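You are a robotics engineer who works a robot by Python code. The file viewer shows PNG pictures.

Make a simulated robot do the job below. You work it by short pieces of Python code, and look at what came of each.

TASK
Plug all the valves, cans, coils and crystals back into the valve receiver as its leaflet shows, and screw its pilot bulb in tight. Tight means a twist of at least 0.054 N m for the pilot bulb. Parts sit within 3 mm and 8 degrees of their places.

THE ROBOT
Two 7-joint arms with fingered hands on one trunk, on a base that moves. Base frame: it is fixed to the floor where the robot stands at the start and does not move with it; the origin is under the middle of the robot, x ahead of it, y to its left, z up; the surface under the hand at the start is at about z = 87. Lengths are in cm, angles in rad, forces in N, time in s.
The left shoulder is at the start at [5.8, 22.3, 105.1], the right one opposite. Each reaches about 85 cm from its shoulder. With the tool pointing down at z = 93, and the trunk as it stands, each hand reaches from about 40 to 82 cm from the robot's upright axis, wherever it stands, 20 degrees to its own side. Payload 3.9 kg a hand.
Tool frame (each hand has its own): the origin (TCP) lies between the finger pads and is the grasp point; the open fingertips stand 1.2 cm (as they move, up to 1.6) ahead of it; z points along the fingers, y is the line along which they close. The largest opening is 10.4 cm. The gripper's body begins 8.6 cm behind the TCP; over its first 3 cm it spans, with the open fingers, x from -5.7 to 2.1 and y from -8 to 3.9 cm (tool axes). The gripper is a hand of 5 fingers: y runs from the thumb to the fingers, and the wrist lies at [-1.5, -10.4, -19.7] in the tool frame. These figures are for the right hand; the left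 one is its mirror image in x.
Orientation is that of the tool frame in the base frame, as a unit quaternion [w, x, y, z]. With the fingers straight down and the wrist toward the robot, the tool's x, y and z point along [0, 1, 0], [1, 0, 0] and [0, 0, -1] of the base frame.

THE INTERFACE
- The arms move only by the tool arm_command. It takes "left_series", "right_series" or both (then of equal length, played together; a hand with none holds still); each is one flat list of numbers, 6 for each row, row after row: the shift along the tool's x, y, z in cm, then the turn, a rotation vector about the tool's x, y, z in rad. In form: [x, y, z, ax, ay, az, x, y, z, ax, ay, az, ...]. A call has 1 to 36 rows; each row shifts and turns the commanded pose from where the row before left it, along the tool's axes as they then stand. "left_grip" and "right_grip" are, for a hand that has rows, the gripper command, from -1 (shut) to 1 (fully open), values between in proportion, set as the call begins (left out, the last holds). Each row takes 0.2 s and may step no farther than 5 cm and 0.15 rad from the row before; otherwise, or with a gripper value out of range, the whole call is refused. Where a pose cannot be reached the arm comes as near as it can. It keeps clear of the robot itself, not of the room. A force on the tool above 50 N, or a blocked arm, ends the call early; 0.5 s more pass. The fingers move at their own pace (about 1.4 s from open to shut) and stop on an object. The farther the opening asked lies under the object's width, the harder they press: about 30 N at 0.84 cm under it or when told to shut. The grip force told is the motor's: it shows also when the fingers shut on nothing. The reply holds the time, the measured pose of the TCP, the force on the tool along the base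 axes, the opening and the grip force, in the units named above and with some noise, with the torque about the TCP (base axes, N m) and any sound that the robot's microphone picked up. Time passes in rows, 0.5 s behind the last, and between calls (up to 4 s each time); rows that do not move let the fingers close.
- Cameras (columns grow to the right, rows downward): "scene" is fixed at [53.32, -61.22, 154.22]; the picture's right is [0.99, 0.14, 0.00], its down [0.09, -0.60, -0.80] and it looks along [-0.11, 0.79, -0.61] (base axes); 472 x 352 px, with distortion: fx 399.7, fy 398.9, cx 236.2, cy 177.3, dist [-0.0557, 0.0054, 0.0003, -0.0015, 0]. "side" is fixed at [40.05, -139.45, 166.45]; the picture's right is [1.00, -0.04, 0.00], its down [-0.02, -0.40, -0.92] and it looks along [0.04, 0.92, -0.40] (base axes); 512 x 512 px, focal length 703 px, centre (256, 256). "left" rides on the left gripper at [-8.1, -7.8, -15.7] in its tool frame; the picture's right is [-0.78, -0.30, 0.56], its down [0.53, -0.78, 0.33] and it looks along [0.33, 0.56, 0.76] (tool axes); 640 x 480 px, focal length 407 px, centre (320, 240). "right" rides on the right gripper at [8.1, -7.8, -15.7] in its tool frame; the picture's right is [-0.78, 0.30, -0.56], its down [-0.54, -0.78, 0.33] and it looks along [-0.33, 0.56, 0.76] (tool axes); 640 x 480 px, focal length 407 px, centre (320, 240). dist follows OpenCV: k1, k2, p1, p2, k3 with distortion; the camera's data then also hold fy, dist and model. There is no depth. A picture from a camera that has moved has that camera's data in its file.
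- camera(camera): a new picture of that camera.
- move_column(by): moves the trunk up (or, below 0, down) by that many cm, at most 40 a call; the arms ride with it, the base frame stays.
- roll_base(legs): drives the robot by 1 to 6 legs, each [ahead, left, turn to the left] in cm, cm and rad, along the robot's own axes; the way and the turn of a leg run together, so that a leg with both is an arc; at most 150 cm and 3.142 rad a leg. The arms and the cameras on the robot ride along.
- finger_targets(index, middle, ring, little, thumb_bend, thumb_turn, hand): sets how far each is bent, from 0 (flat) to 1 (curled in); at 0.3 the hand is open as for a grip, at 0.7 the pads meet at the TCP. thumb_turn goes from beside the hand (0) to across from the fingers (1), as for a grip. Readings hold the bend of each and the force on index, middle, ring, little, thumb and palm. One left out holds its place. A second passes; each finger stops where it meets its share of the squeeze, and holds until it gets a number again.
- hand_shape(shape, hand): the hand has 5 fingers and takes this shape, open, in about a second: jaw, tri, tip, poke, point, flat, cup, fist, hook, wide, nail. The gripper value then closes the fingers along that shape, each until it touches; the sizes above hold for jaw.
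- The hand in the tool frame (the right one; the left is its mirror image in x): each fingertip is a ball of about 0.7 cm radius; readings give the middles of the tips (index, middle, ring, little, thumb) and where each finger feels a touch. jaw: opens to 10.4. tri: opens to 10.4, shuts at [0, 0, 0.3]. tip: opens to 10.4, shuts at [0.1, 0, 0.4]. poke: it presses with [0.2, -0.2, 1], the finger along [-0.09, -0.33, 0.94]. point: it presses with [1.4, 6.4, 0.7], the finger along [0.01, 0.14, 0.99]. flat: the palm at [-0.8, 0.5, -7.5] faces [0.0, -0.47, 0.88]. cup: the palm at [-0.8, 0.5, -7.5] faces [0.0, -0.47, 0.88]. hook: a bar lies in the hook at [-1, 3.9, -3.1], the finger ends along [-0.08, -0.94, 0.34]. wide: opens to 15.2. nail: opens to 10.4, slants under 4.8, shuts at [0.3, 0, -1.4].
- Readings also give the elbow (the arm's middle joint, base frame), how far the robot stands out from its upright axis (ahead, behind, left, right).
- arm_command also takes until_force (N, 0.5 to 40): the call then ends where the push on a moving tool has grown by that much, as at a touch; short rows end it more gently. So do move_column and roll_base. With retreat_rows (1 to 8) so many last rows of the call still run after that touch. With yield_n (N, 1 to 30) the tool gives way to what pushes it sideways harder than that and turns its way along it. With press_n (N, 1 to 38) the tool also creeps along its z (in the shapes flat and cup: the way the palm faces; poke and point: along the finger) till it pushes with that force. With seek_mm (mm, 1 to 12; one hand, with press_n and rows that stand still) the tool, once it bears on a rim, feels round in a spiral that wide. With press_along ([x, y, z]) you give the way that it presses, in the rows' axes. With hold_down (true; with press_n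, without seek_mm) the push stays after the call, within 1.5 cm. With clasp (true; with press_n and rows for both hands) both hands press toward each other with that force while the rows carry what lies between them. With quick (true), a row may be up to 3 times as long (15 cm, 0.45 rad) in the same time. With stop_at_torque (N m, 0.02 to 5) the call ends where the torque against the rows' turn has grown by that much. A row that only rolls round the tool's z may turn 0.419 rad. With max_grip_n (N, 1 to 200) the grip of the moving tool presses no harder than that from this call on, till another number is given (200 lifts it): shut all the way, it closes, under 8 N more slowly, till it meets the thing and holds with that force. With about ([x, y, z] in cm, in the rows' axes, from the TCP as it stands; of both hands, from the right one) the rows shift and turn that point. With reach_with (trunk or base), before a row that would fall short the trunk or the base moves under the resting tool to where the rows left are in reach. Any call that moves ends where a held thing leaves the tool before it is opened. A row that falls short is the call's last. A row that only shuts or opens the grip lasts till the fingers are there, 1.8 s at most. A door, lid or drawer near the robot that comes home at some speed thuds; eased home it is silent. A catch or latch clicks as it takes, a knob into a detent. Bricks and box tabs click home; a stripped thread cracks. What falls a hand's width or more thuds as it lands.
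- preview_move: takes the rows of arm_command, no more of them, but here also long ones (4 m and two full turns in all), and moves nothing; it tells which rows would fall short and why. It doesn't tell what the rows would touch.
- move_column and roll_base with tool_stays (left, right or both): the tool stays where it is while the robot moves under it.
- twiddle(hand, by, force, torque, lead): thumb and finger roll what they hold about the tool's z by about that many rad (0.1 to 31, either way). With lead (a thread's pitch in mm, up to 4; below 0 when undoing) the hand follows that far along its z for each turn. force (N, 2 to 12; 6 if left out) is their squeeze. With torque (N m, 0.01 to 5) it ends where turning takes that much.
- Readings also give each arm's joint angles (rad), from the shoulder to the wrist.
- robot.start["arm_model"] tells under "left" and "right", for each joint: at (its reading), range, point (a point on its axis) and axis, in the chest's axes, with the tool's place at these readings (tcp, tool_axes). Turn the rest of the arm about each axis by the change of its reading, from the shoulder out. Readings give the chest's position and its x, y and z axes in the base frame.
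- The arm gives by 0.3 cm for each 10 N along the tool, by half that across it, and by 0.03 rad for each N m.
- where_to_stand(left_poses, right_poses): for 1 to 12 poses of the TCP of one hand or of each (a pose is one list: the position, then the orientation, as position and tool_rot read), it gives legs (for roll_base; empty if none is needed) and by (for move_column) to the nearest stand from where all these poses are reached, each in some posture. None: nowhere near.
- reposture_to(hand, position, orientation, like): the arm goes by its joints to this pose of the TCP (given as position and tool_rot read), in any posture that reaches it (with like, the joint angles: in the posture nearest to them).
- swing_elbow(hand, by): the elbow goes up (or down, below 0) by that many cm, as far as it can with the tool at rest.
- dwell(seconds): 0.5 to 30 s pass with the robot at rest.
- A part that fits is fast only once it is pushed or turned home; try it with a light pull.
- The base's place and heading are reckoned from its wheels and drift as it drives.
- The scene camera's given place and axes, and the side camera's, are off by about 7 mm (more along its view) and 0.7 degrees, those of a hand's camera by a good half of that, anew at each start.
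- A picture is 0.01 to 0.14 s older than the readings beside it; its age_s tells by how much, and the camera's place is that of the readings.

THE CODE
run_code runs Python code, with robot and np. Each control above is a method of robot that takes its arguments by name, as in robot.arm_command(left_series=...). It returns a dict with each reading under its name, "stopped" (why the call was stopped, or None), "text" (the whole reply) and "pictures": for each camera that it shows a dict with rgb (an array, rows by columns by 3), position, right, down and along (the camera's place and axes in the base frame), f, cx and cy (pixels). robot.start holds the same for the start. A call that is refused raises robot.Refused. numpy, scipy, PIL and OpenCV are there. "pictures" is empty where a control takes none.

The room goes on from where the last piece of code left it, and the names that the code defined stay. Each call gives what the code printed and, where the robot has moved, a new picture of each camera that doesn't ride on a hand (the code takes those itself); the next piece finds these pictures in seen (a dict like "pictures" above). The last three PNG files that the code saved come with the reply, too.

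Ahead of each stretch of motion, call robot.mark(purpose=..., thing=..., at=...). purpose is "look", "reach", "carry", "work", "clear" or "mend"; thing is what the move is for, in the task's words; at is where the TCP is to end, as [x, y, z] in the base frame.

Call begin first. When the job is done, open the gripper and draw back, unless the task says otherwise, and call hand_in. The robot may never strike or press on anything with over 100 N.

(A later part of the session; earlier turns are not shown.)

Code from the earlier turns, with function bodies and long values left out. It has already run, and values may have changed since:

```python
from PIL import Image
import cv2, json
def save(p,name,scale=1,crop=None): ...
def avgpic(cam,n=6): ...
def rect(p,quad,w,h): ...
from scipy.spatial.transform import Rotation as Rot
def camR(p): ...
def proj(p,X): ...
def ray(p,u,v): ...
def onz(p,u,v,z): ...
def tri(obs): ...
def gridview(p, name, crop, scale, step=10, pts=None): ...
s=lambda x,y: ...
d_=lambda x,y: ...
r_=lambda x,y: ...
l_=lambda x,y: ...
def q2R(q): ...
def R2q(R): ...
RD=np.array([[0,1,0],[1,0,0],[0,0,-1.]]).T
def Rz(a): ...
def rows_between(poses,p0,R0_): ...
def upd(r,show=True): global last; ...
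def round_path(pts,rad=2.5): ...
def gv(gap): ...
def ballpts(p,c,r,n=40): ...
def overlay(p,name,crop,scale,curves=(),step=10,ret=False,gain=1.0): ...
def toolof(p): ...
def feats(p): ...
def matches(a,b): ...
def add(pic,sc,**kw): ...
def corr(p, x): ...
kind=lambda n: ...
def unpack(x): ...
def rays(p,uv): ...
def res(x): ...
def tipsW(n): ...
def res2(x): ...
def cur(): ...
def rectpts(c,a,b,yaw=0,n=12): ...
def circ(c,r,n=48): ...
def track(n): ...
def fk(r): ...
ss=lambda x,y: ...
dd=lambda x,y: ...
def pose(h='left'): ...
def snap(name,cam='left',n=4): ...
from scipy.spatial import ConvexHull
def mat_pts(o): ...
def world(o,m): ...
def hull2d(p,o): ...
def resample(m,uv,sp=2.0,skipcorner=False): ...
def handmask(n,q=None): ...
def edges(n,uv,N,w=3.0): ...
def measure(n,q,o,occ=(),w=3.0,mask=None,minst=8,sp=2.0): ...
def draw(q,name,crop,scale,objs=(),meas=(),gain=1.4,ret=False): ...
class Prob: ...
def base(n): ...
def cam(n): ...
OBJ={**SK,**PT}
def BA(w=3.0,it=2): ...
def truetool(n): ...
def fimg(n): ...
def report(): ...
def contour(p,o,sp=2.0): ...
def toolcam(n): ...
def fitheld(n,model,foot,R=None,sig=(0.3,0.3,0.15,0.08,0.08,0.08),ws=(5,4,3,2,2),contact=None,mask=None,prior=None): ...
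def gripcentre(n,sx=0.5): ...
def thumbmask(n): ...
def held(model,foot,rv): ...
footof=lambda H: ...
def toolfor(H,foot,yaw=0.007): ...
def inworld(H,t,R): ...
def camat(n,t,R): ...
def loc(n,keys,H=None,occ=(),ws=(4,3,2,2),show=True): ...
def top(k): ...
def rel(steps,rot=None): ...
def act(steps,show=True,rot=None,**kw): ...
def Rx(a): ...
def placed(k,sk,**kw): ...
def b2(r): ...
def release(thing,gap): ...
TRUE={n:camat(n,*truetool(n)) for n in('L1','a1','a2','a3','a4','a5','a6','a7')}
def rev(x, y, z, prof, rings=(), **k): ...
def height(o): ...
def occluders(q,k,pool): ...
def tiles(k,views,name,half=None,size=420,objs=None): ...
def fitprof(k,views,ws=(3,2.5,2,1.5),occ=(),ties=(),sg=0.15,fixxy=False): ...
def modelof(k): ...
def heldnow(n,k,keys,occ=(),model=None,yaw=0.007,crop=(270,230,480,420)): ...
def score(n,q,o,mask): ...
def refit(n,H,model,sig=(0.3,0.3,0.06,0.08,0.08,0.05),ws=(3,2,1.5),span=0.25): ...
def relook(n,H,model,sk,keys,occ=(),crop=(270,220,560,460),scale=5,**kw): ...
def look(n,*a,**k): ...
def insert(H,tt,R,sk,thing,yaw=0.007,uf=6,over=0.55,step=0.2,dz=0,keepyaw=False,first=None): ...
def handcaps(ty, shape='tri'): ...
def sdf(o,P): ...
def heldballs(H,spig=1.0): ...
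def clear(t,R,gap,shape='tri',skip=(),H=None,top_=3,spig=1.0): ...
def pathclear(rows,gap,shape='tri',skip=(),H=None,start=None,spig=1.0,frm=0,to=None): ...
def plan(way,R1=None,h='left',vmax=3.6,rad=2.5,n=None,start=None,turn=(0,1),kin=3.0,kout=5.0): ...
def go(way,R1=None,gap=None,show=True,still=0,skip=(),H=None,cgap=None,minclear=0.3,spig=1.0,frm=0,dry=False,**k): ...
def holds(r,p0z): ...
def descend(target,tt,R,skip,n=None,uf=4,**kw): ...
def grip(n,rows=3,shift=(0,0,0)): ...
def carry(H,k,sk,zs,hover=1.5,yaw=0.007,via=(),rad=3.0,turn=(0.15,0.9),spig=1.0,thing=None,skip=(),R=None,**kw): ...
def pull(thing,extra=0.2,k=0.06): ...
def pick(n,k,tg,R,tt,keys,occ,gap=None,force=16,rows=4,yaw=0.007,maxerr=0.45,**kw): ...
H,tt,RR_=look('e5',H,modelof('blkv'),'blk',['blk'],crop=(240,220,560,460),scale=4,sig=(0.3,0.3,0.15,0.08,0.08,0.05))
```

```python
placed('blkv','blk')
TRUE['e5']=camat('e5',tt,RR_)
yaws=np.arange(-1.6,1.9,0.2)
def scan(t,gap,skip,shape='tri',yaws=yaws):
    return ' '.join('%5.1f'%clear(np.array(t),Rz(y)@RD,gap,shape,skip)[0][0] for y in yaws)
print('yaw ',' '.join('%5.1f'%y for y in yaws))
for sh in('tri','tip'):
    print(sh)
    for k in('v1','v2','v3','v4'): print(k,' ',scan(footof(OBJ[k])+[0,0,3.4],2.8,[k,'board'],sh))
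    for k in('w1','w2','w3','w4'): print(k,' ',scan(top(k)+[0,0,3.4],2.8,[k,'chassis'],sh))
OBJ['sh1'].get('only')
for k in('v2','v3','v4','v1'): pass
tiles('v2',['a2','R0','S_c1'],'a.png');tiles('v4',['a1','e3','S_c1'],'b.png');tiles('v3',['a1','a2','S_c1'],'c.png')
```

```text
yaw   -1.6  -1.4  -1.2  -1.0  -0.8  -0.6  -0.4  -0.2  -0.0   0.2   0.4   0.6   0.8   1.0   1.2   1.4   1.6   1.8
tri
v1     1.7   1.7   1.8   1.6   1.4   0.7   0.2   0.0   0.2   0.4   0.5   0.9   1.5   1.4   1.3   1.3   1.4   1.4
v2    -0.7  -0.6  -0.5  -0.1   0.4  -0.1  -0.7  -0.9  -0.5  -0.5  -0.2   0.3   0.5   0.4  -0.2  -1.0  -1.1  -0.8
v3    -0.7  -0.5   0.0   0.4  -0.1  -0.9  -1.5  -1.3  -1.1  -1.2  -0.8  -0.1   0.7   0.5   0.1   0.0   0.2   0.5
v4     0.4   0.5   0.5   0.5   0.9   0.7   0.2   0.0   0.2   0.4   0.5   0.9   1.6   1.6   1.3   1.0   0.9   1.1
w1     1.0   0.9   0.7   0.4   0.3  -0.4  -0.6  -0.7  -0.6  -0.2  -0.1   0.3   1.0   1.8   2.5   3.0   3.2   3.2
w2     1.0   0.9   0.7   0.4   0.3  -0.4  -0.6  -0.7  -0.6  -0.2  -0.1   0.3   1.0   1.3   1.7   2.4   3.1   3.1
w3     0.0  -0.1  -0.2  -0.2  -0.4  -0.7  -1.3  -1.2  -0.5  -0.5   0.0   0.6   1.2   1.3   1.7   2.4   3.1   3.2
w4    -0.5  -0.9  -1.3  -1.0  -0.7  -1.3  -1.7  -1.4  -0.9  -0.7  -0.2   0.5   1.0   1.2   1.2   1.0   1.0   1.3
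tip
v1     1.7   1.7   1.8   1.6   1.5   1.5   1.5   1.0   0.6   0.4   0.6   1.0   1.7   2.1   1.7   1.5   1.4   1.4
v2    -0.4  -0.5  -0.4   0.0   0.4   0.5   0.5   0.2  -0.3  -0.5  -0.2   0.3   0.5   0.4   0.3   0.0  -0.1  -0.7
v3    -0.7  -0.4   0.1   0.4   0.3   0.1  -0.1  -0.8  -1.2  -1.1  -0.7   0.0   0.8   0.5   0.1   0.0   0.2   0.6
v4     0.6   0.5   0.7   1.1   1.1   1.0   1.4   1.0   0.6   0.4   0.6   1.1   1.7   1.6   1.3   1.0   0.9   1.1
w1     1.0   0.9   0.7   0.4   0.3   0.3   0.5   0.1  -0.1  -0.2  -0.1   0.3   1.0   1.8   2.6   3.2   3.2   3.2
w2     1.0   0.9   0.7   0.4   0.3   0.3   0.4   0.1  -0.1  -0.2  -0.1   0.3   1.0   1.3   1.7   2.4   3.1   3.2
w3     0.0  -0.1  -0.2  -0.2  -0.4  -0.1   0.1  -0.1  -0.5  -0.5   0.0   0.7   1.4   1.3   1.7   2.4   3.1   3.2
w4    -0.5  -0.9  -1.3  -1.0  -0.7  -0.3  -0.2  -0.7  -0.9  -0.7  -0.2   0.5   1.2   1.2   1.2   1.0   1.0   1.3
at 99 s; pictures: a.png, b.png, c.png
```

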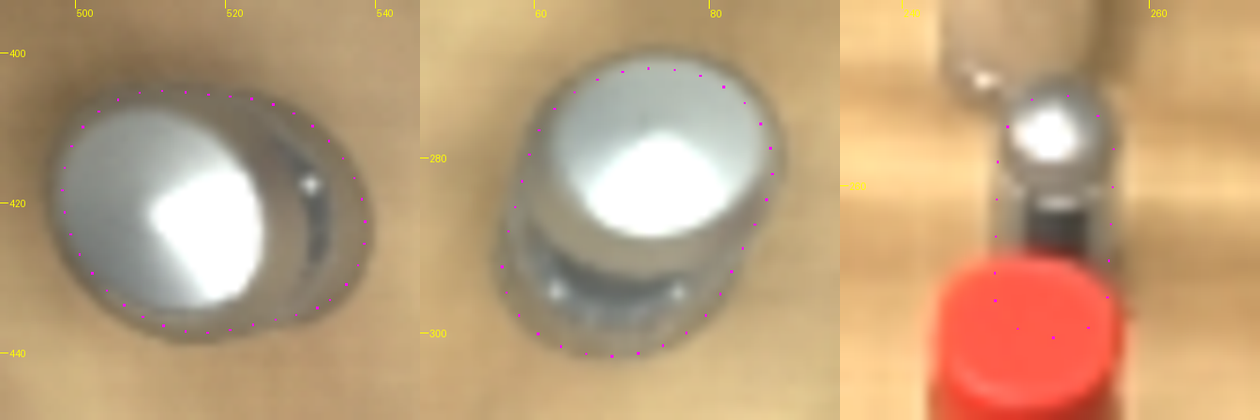

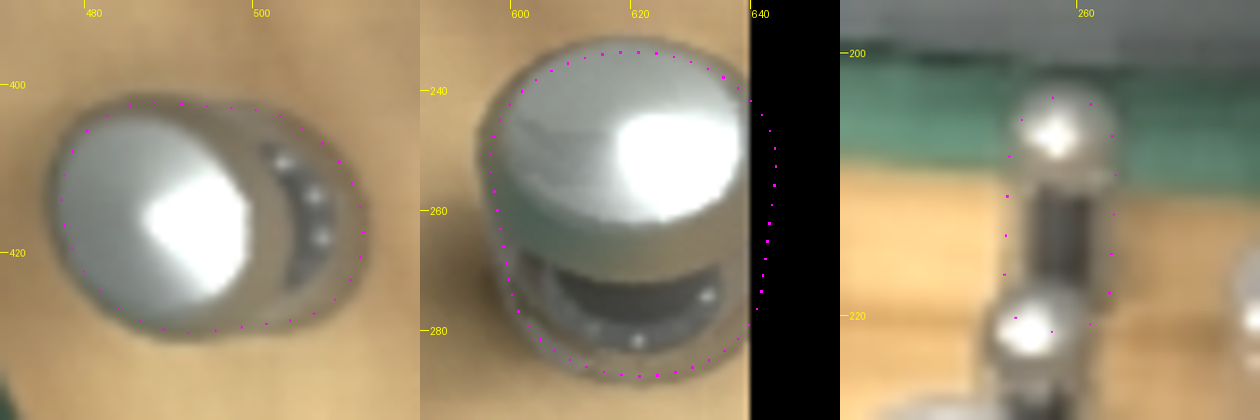

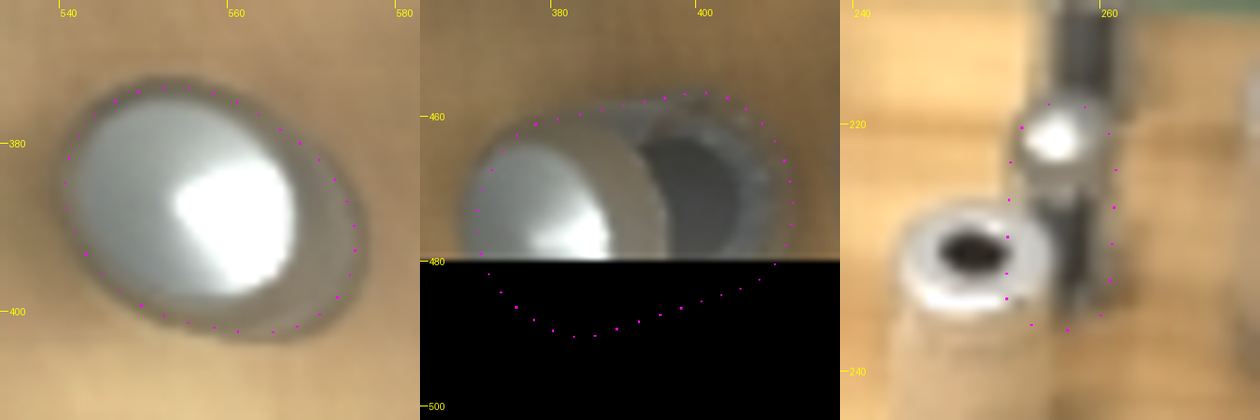

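```python
VP=[(0,1.05),(4.1,1.05),(4.8,0.05)]
for k in('v1','v2','v3','v4'): OBJ[k].update(prof=list(VP),rings=[(4.2,0.88)])
fitprof('v4',['a1','e3','S_c1','D_c1'][:3],ties=[(0,1,1)],ws=(2,2,1.5));fitprof('v2',['a2','R0'],ties=[(0,1,1)],ws=(2,2,1.5));fitprof('v3',['a1','a2'],ties=[(0,1,1)],ws=(2,2,1.5));fitprof('v1',['R0','S_c1'],ties=[(0,1,1)],ws=(2,2,1.5),sg=0.03)
tiles('v2',['a2','R0','S_c1'],'a.png');tiles('v4',['a1','e3','S_c1'],'b.png')
p0,R0_=pose()
for k,w,yw in(('v1','w1',0.85),('v2','w2',0.85),('v3','w3',0.85),('v4','w4',0.85)):
    a=footof(OBJ[k]);b=top(w);R=Rz(yw)@RD
    P=[(p0+[0,0,4],R0_),(a+[0,0,12],R),(a+[0,0,3.6],R),(a+[0,0,14],R),(b+[0,0,10],R),(b+[0,0,3.6],R)]
    print(k,robot.preview_move(left_series=rows_between(P,p0,R0_))['text'].split('\n')[0])
```

```text
v4 [49.1   9.17] [[-0.0, 1.06], [3.87, 1.05], [4.8, 0.05], [4.54, 0.83]]
v2 [49.21 -6.48] [[0.0, 1.06], [3.79, 1.05], [4.8, 0.05], [4.49, 0.79]]
v3 [49.14  3.94] [[-0.0, 1.06], [3.96, 1.05], [4.8, 0.05], [4.42, 0.79]]
v1 [ 42.85 -11.73] [[0.0, 1.04], [4.09, 1.03], [4.8, 0.05], [4.21, 0.81]]
v1 every row is in reach
v2 every row is in reach
v3 every row is in reach
v4 every row is in reach
at 99 s; pictures: scene, side, a.png, b.png
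```

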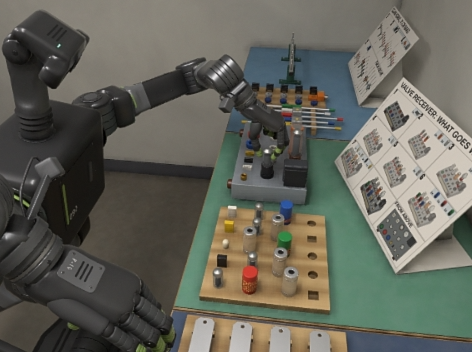

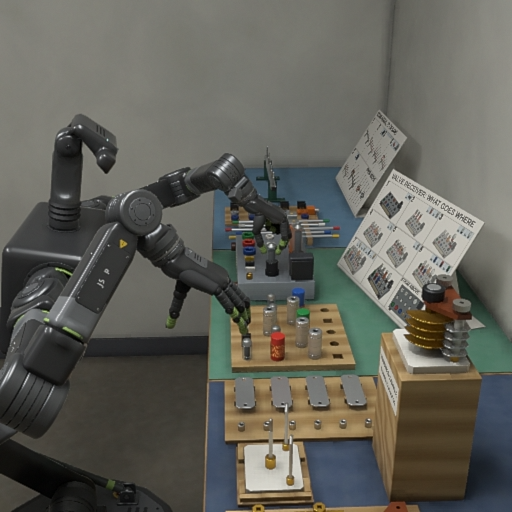

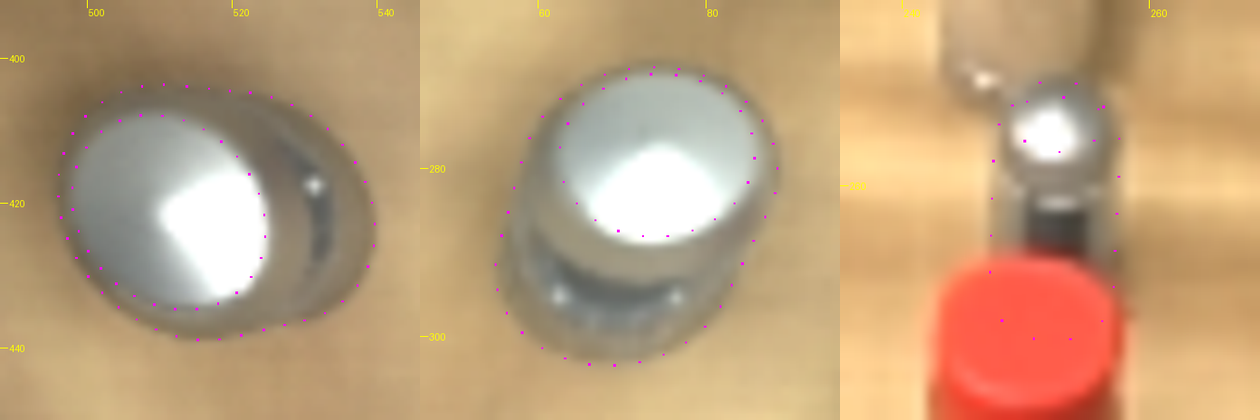

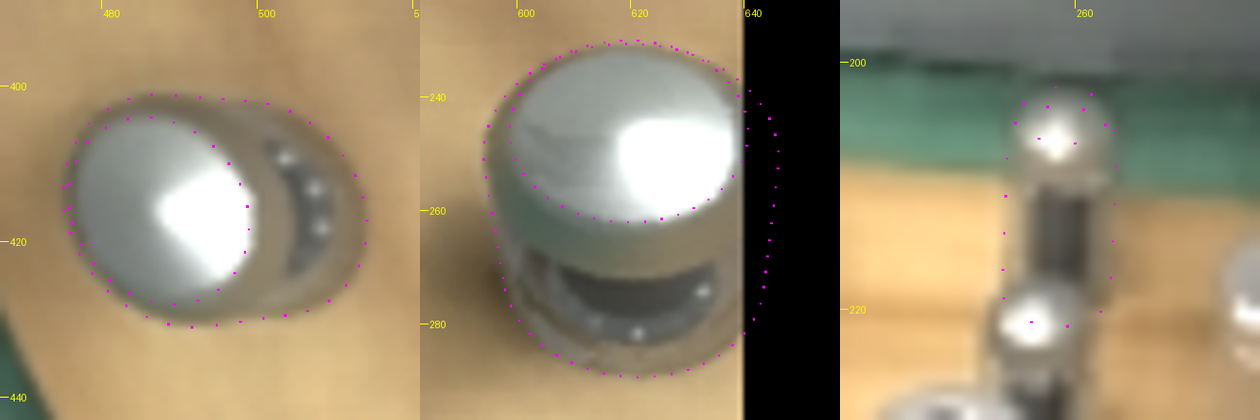

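```python
VP=[(0,1.055),(3.9,1.05),(4.48,0.83),(4.8,0.05)]
for k in('v1','v2','v3','v4'): OBJ[k].update(prof=list(VP),rings=[(4.48,0.8)])
assert pull('black-based valve')
release('black-based valve',3.5)
RV=Rz(0.87)@RD
def tgt(k,R,h,back=0.1): return footof(OBJ[k])+[0,0,h]-R[:,1]*back
tg=tgt('v4',RV,3.6,0.15)
robot.mark(purpose='reach',thing='small valve',at=list(tg))
p0,_=pose()
r=go([p0+[0,0,3.8],tg+[0,0,9],tg+[0,0,3.6]],RV,rad=[1.2,4],turn=(0.2,0.9),skip=['blkv'])
snap('f1');tt,RR_=loc('f1',['v4','v3','blue','sh4'],occ=['v3','sh4'])
draw(camat('f1',tt,RR_),'a.png',(250,150,640,480),3,[OBJ[k] for k in ('v4','v3','blue','sh4')])
```

```text
pull: d 1.11 dz 0.03 F [2.8, 0.4, -1.1] meanF [2.65, 0.02, -0.33] heard None None
pull: d 0.08 dz 0.05 F [0.5, -1.6, -2.7] meanF [1.51, -0.14, -2.34] heard None None
t 102.7 pos [49.74, 21.57, 98.61] rot [-0.011 -0.02   0.011] F [0.8, 0.4, -0.4] meanF [0.53, -0.13, -0.68] M [-0.01, -0.01, -0.03] gap 3.45 grip 0.0 ff [0.0, 0.1, 0.1, 0.1, 0.1, 0.0] | heard: None | stop: None
rows 14 clear [(1.56, 'trafo', 0), (2.14, 'v4', 13), (2.56, 'rect', 0), (2.66, 'blue', 13)]
t 106.0 pos [49.26, 8.84, 94.7] rot [ 0.    -0.003  0.864] F [-0.3, 0.5, 0.1] meanF None M [-0.03, -0.01, 0.02] gap 3.45 grip 0.0 ff [0.1, 0.1, 0.1, 0.0, 0.0, 0.0] | heard: None | stop: None
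loc f1 true-read [-0.1  0.  -0. ] [0.0012 0.0017 0.002 ] 444
at 106 s; pictures: scene, side, a.png
```

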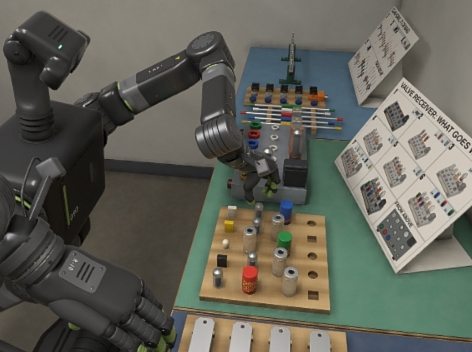

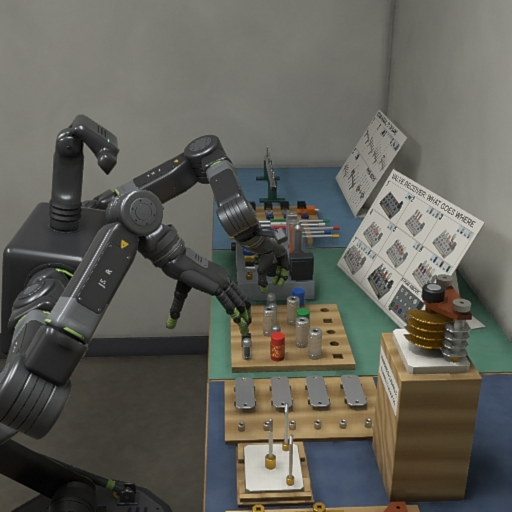

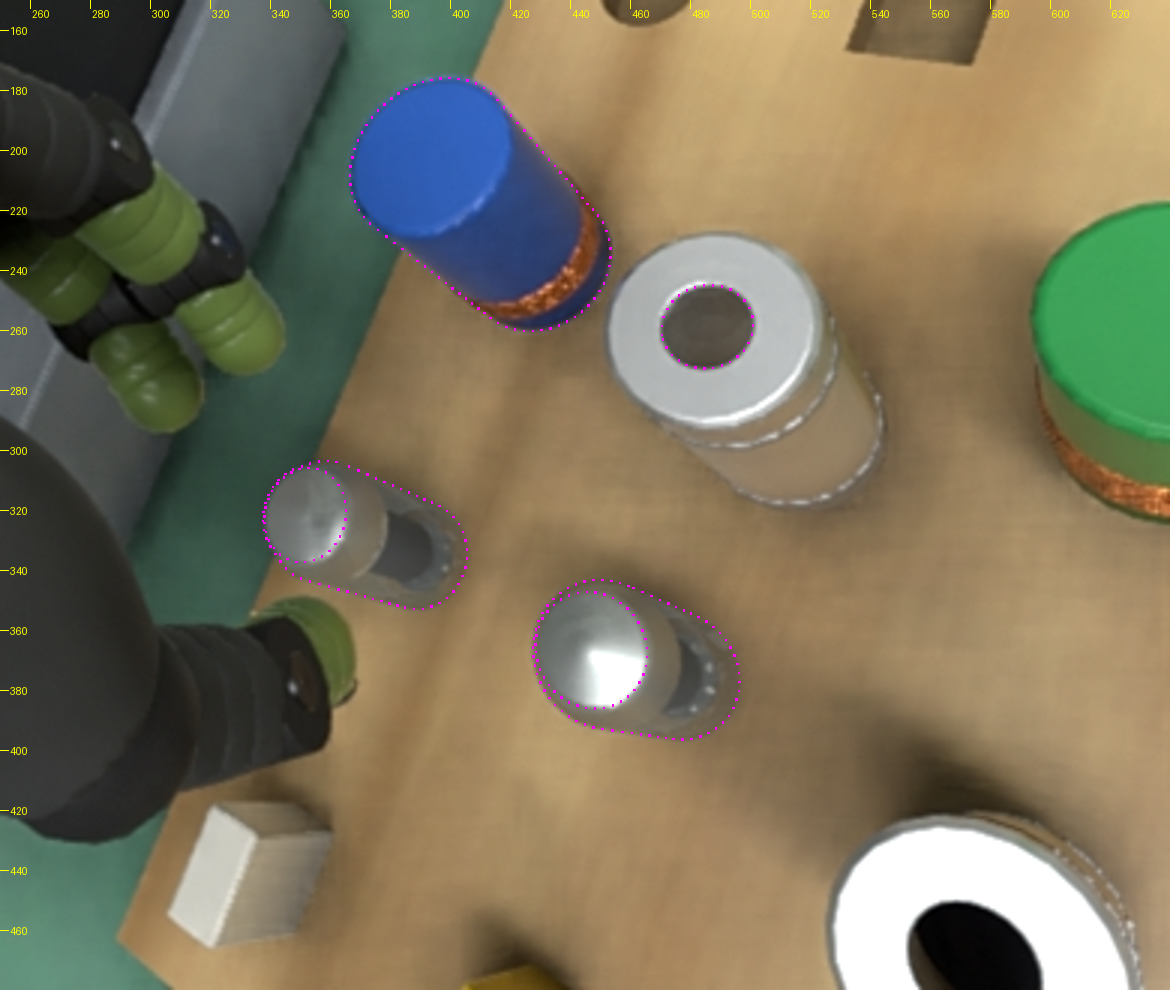

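```python
TRUE['f1']=camat('f1',tt,RR_)
H=pick('f2','v4',tg,RV,tt,['v3','blue','sh4'],['v3','sh4'],gap=2.9,force=12,rows=4)
```

```text
rows 6 clear [(1.69, 'v3', 5), (1.75, 'blue', 5), (2.52, 'board', 5), (3.24, 'kwh', 5)]
t 108.2 pos [49.04, 9.15, 91.02] rot [ 0.001 -0.001  0.873] F [0.1, -0.2, 0.5] meanF None M [0.0, 0.03, -0.01] gap 3.02 grip 0.1 ff [0.0, 0.0, 0.0, 0.0, 0.1, 0.0] | heard: None | stop: None
loc f2a true-read [-0.    0.03  0.07] [0.001  0.0009 0.0027] 460
to go [-0.04 -0.13 -0.02]
t 109.4 pos [49.15, 9.0, 91.1] rot [ 0.001 -0.001  0.873] F [-0.3, 0.3, 0.4] meanF [0.19, 0.41, 0.59] M [0.01, -0.01, 0.02] gap 1.5 grip 12.0 ff [4.3, 3.6, 0.1, 0.0, 8.1, 0.1] | heard: None | stop: None
tips [[-0.89, 1.34, 0.39], [0.9, 1.43, 0.44], [2.6, -0.64, -5.85], [3.49, -0.72, -6.44], [-0.06, -1.56, 0.22]] [[-0.58, 0.87, 0.4], [0.58, 0.89, 0.36], None, None, [-0.11, -0.87, 0.25]]
loc f2b true-read [-0.06 -0.01 -0.03] [0.0003 0.0006 0.0027] 359
foot expected [0.11 0.14 3.59] fit [0.14 0.02 3.56] [0.011 0.012 0.   ]
at 109 s; pictures: scene, side, b.png
```

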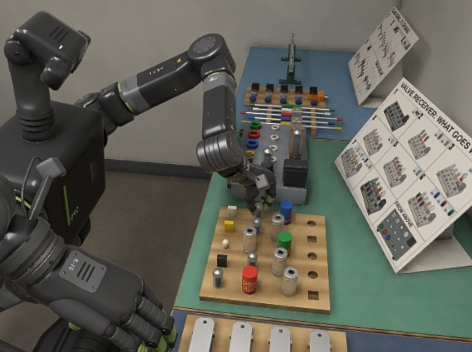

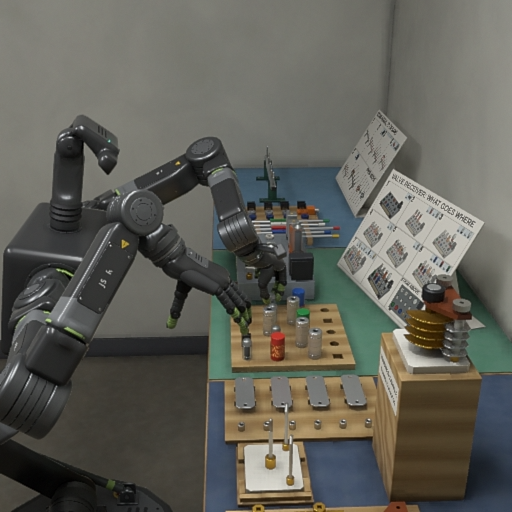

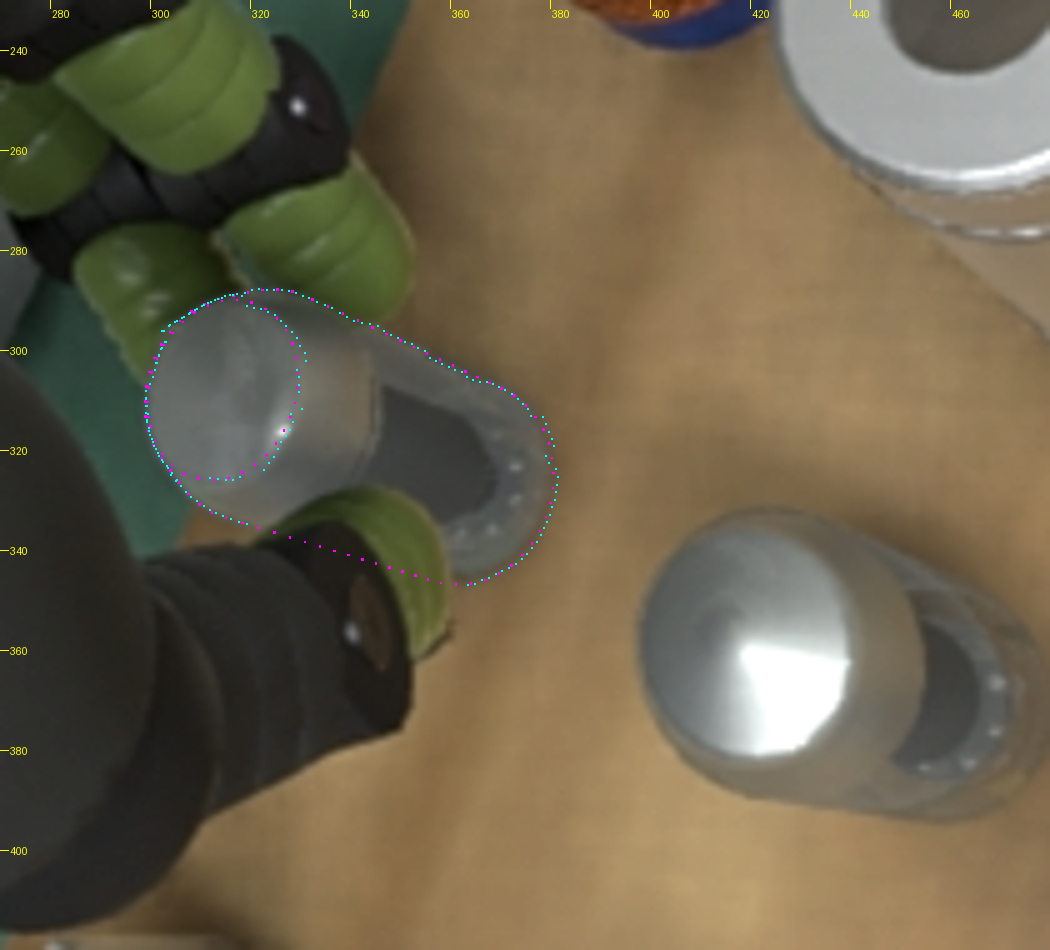

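```python
r=carry(H,'v4','w1',99.5,hover=1.2,yaw=0.13,via=[(45.7,20,102),(47.5,33,101.5)],rad=[3,5,5,3],spig=0.65,thing='small valve',minclear=0.45)
H,tt,RR_=look('f3',H,modelof('v4'),'w1',['w1','w2','w3','sq2','ifA','ifB'],occ=['ifA'],crop=(240,120,640,480),scale=3)
```

```text
rows 18 clear [(0.55, 'w1', 17), (1.23, 'chassis', 17), (1.47, 'blkv', 7), (1.77, 'ifB', 17)]
t 114.2 pos [50.67, 45.45, 96.69] rot [-0.009 -0.018  1.001] F [-0.6, -0.1, -0.1] meanF None M [-0.01, 0.02, -0.05] gap 1.39 grip 11.8 ff [5.9, 6.6, 0.0, 0.1, 10.1, 0.0] | heard: None | stop: None
held [-0.05 -0.16  3.54] moved [-0.19 -0.18 -0.02] [ 0.075 -0.159 -0.002] score 4.15
loc f3 true-read [ 0.   -0.04 -0.03] [ 0.0049  0.001  -0.0014] 593
foot - socket [-0.06 -0.21  0.92] tilt [-0.155 -0.085  0.13 ]
at 114 s; pictures: scene, side, a.png
```

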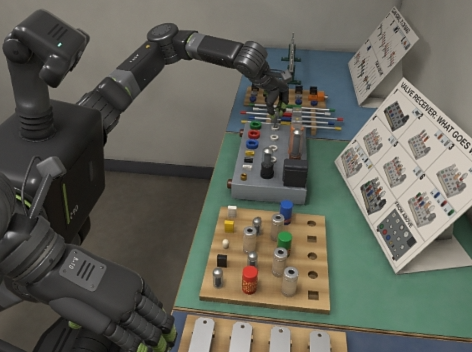

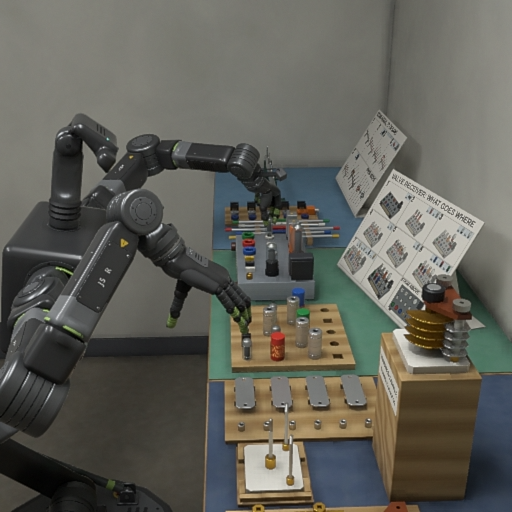

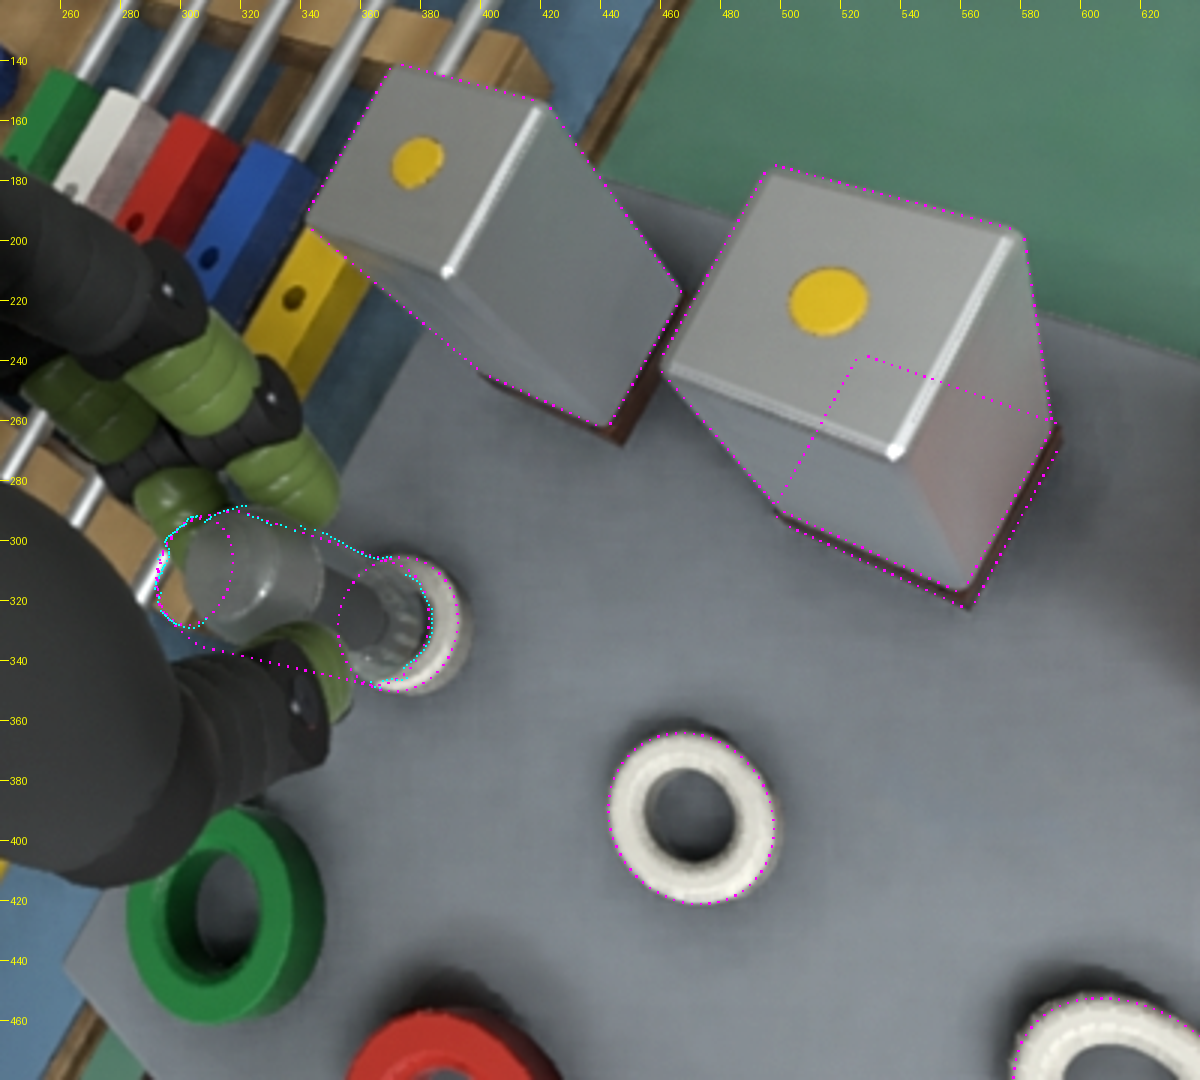

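```python
H0=fitheld('f2b',modelof('v4'),[0.14,0.02,3.56],R=RV.T@Rz(0.007),sig=(0.15,0.15,0.03,0.04,0.04,0.04),ws=(3,2,1.5),mask=thumbmask('f2b'))
def side(ns,objs,crop,sc,name='a.png',gain=1.7):
    ims=[draw(toolcam(n),None,crop,sc,o,ret=True,gain=gain) for n,o in zip(ns,objs)];W=Image.new('RGB',(sum(i.width for i in ims),ims[0].height))
    for i,im in enumerate(ims): W.paste(im,(ims[0].width*i,0))
    W.save(name)
side(['f2b','f3'],[[H0],[H0]],(285,275,400,360),7)
side(['f2b','f3'],[[],[]],(285,275,400,360),7,'b.png')
```

```text
at 114 s; pictures: a.png, b.png
```

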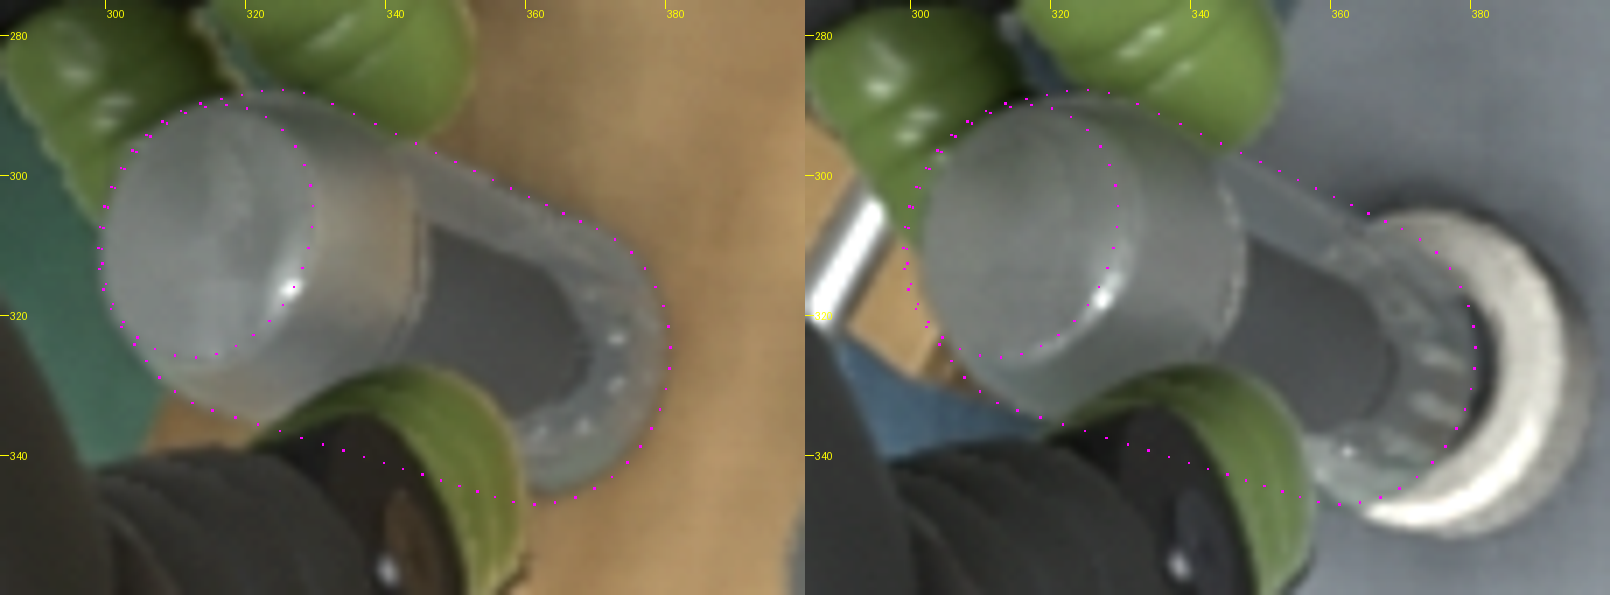

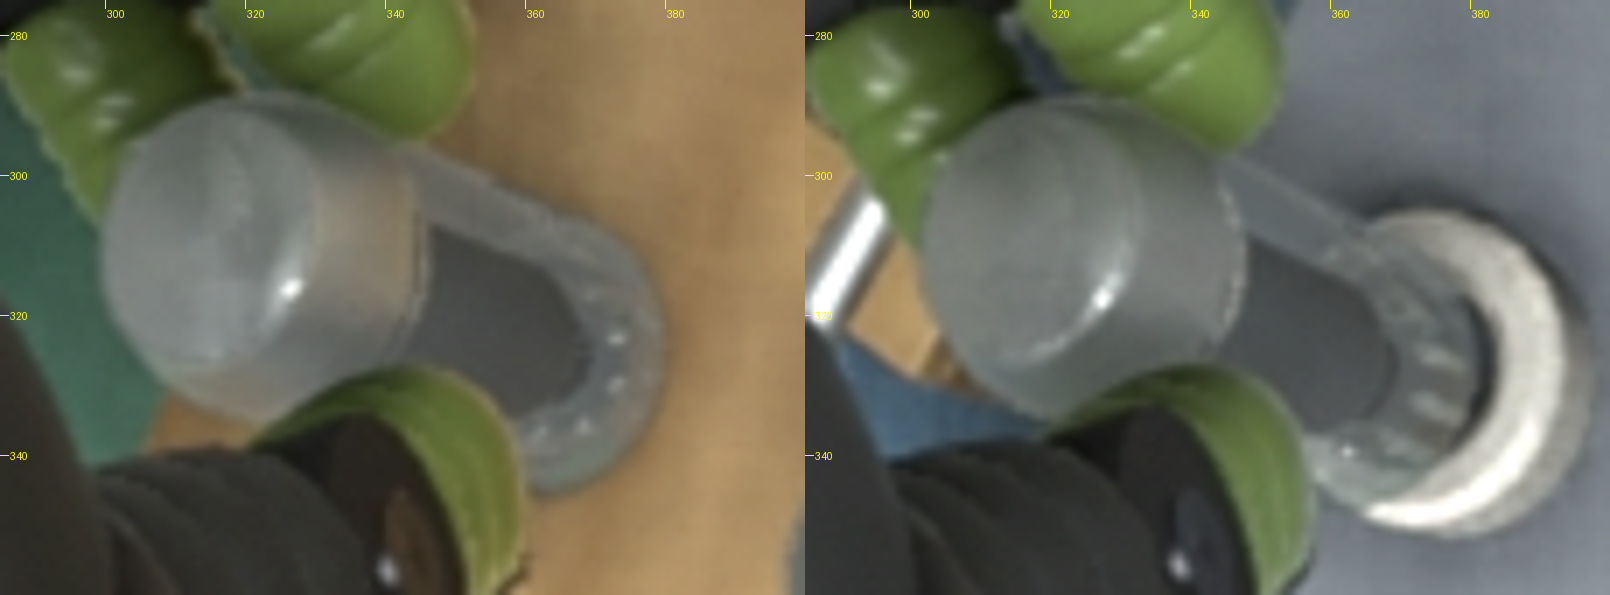

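```python
def contour(p,o,sp=2.0):
    M,N=np.zeros((0,3)),np.zeros((0,2))
    if 'bodies' in o:
        front=[]
        for pr in o['bodies']:
            m,uv=hull2d(p,dict(o,prof=pr));M2,N2=resample(m,uv,sp);u2=proj(p,world(o,M2))
            ok=np.array([all(cv2.pointPolygonTest(f,(float(a),float(b)),True)<-2 for f in front) for a,b in u2])
            M=np.r_[M,M2[ok]];N=np.r_[N,N2[ok]];front.append(uv.astype(np.float32))
    elif not o.get('only'):
        m,uv=hull2d(p,o);M,N=resample(m,uv,sp,o['k']=='box')
    for z,r in o.get('rings',[]):
        t=np.linspace(0,2*np.pi,72,endpoint=False);m=np.c_[r*np.cos(t),r*np.sin(t),z+0*t];uv=proj(p,world(o,m));h=ConvexHull(uv).vertices
        M2,N2=resample(m[h],uv[h],sp);M=np.r_[M,M2];N=np.r_[N,N2]
    return M,N
TRUE['f2a']=camat('f2a',*loc('f2a',['v4','v3','blue','sh4'],occ=['v3','sh4']))
def vmodel(x): return dict(bodies=[[(x[0],x[1]),(x[2],x[1]),(x[3],x[4])],[(x[5],x[6]),(3.2,x[6])]],rings=[])
x=np.array([3.15,1.0,4.0,4.48,0.83,0.6,0.6])
views=[('f1','v4'),('f1','v3'),('f2a','v4'),('f2a','v3'),('a1','v4'),('e3','v4'),('a2','v2')]
from scipy.optimize import minimize
def tot(x): return -sum(score(n,TRUE[n],dict(OBJ[k],**vmodel(x)),handmask(n)) for n,k in views)
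for it in range(3):
    for i in range(7):
        c=[x+np.eye(7)[i]*d*(0.4 if i in(1,4,6) else 1) for d in np.arange(-0.15,0.151,0.03)/(1+it)];x=min(c,key=tot)
print(x.round(2));VM=dict(modelof('v4'),**vmodel(x))
ims=[draw(TRUE['f2a'],None,(280,270,480,410),7,[dict(OBJ[k],**vmodel(x)) for k in('v4','v3')],ret=True,gain=1.7)];ims[0].save('b.png')
Ha=fitheld('f2b',VM,footof(H0),R=H0['R'],sig=(0.15,0.15,0.03,0.04,0.04,0.04),ws=(2,1.5),mask=thumbmask('f2b'));print(footof(Ha).round(2),Ha['rv'].round(3))
H=fitheld('f3',VM,footof(Ha),R=Ha['R'],sig=(0.2,0.2,0.03,0.06,0.06,0.04),ws=(3,2,1.5),mask=thumbmask('f3'));print(footof(H).round(2),H['rv'].round(3))
side(['f2b','f3'],[[Ha],[H]],(285,275,400,360),7)
tt,RR_=loc('f3',['w1','w2','w3'],H);Hw=inworld(H,tt,RR_);print('foot - socket',(footof(Hw)-top('w1')).round(2),'tilt',Rot.from_matrix(Hw['R']).as_rotvec().round(3))
```

```text
loc f2a true-read [-0.    0.03  0.07] [0.001  0.0009 0.0027] 460
[3.42 1.02 4.01 4.43 0.82 0.56 0.59]
[0.09 0.   3.54] [ 0.007 -0.012 -0.   ]
[ 0.1  -0.16  3.53] [0.025 0.02  0.001]
loc f3 true-read [-0.03 -0.02 -0.01] [ 0.0001 -0.      0.0003] 158
foot - socket [-0.22 -0.13  0.95] tilt [-0.025  0.024  0.137]
at 114 s; pictures: b.png, a.png
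```

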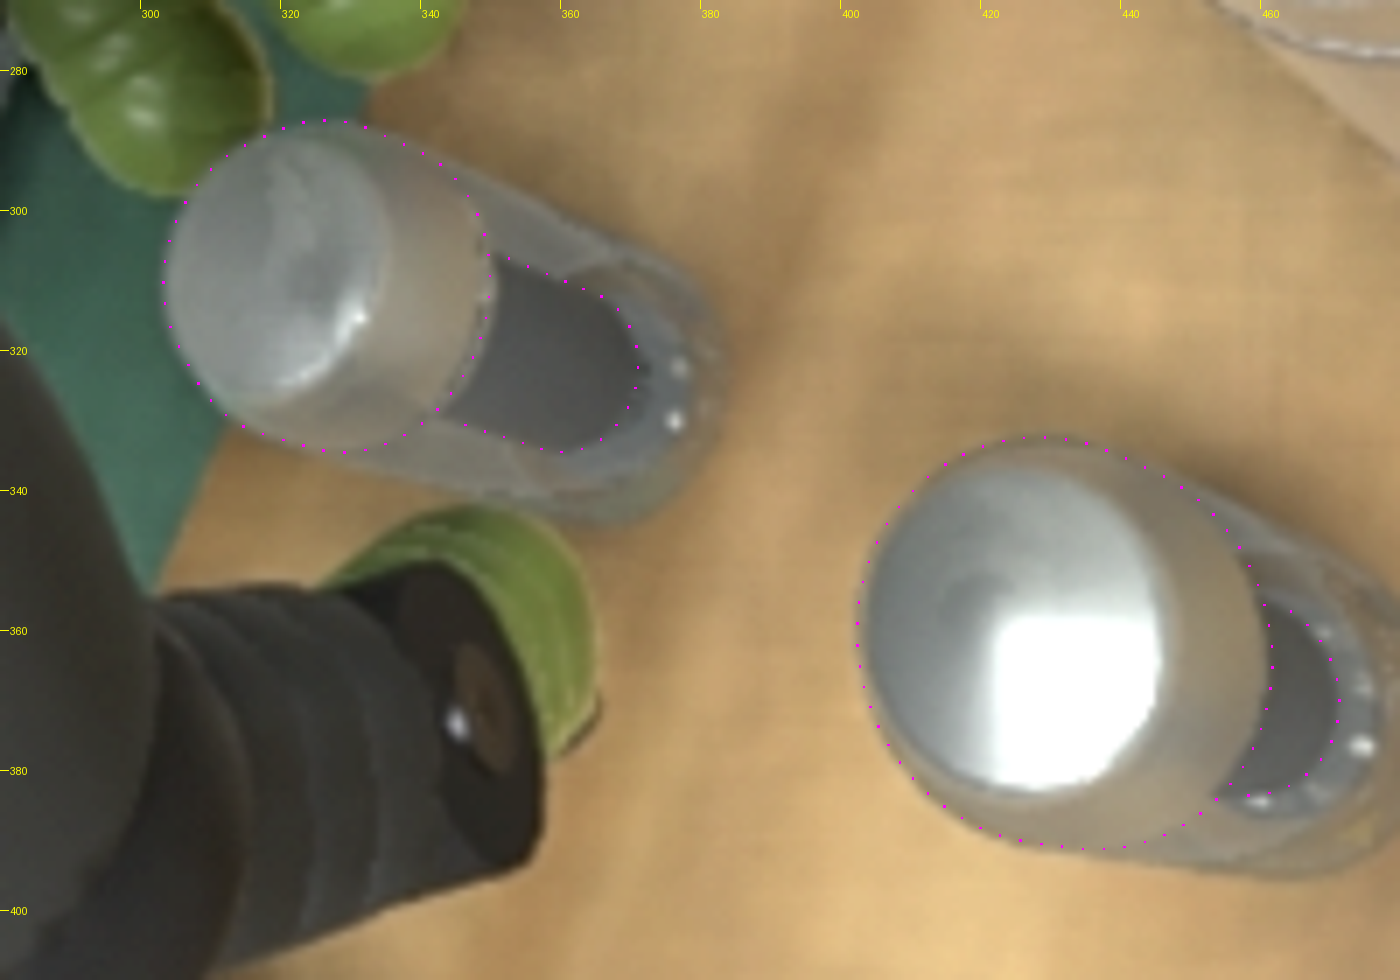

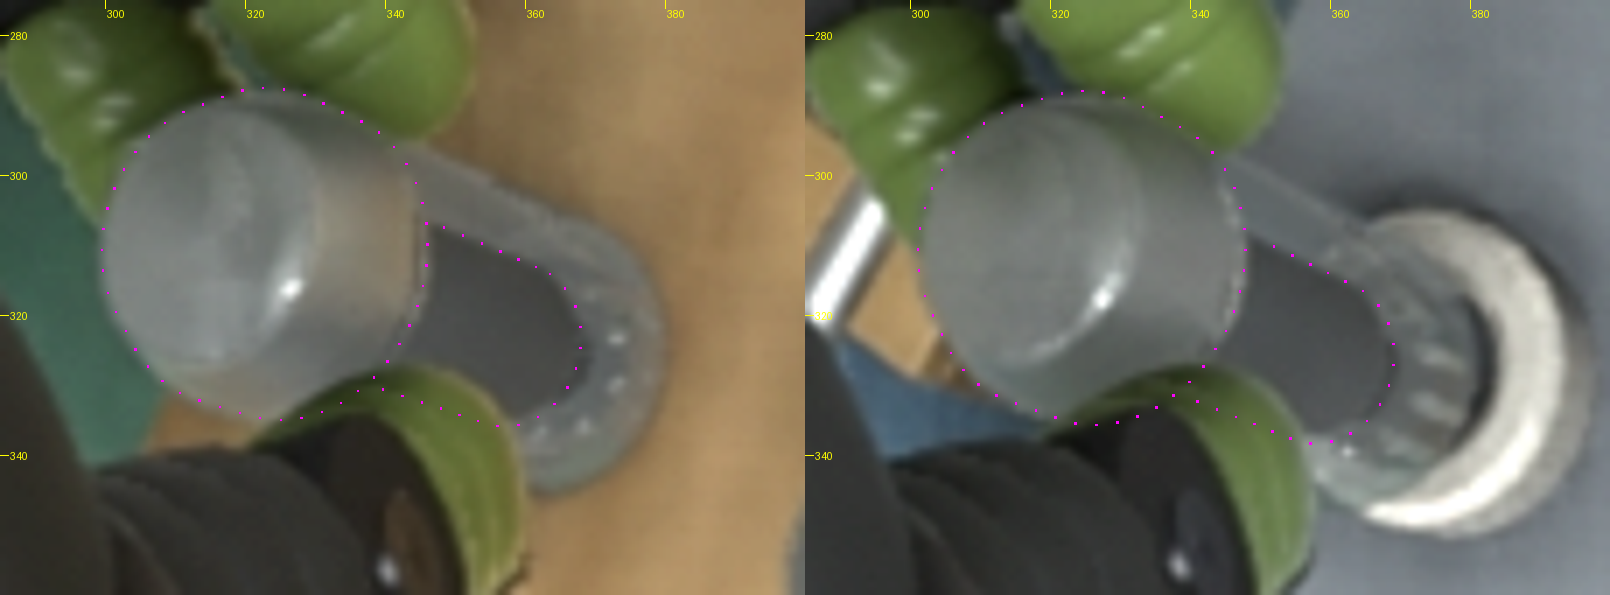

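```python
def refitV(n,H,model,sig=(0.2,0.2,0.04,0.06,0.06,0.04),ws=(3,2,1.5),**k):
    H2=fitheld(n,model,footof(H),R=H['R'],sig=sig,ws=ws,mask=thumbmask(n));print('held',footof(H2).round(2),'moved',(footof(H2)-footof(H)).round(2),H2['rv'].round(3));return H2
_refit=refit
def refit(n,H,model,**k):
    if 'bodies' in model: return _refit(n,H,model,span=0.12,**k)
    return _refit(n,H,model,**k)
def align(H,tt,R,sk,height,yaw=None,dz=0):
    Hw=inworld(H,tt,R)
    if yaw is None: yaw=Rot.from_matrix(Hw['R']).as_euler('zyx')[0]
    t1,R1=toolfor(H,top(sk)+[0,0,height+dz],yaw);d=t1-tt;rv=Rot.from_matrix(R1@R.T).as_rotvec();p0,R0_=pose()
    print('align',d.round(2),rv.round(3))
    poses=[(p0+d*f,Rot.from_rotvec(rv*f).as_matrix()@R0_) for f in(0.6,1)]
    return upd(robot.arm_command(left_series=rows_between(poses,p0,R0_)))
align(H,tt,RR_,'w1',0.85)
H,tt,RR_=look('f4',H,VM,'w1',['w1','w2','w3'],crop=(280,260,520,440),scale=5)
```

```text
align [ 0.14  0.03 -0.09] [ 0.026 -0.022  0.   ]
t 115.4 pos [50.67, 45.36, 96.67] rot [ 0.006 -0.044  0.999] F [0.3, 0.4, 0.4] meanF None M [0.0, 0.02, -0.02] gap 1.39 grip 12.1 ff [6.4, 6.0, 0.0, 0.1, 10.1, 0.1] | heard: None | stop: None
held [ 0.08 -0.06  3.52] moved [-0.02  0.1  -0.02] [-0.042  0.005  0.002] score 3.85
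loc f4 true-read [0.05 0.03 0.04] [-0.0002 -0.0003  0.0002] 157
foot - socket [-0.01 -0.01  0.99] tilt [ 0.035 -0.015  0.134]
at 115 s; pictures: scene, side, a.png
```

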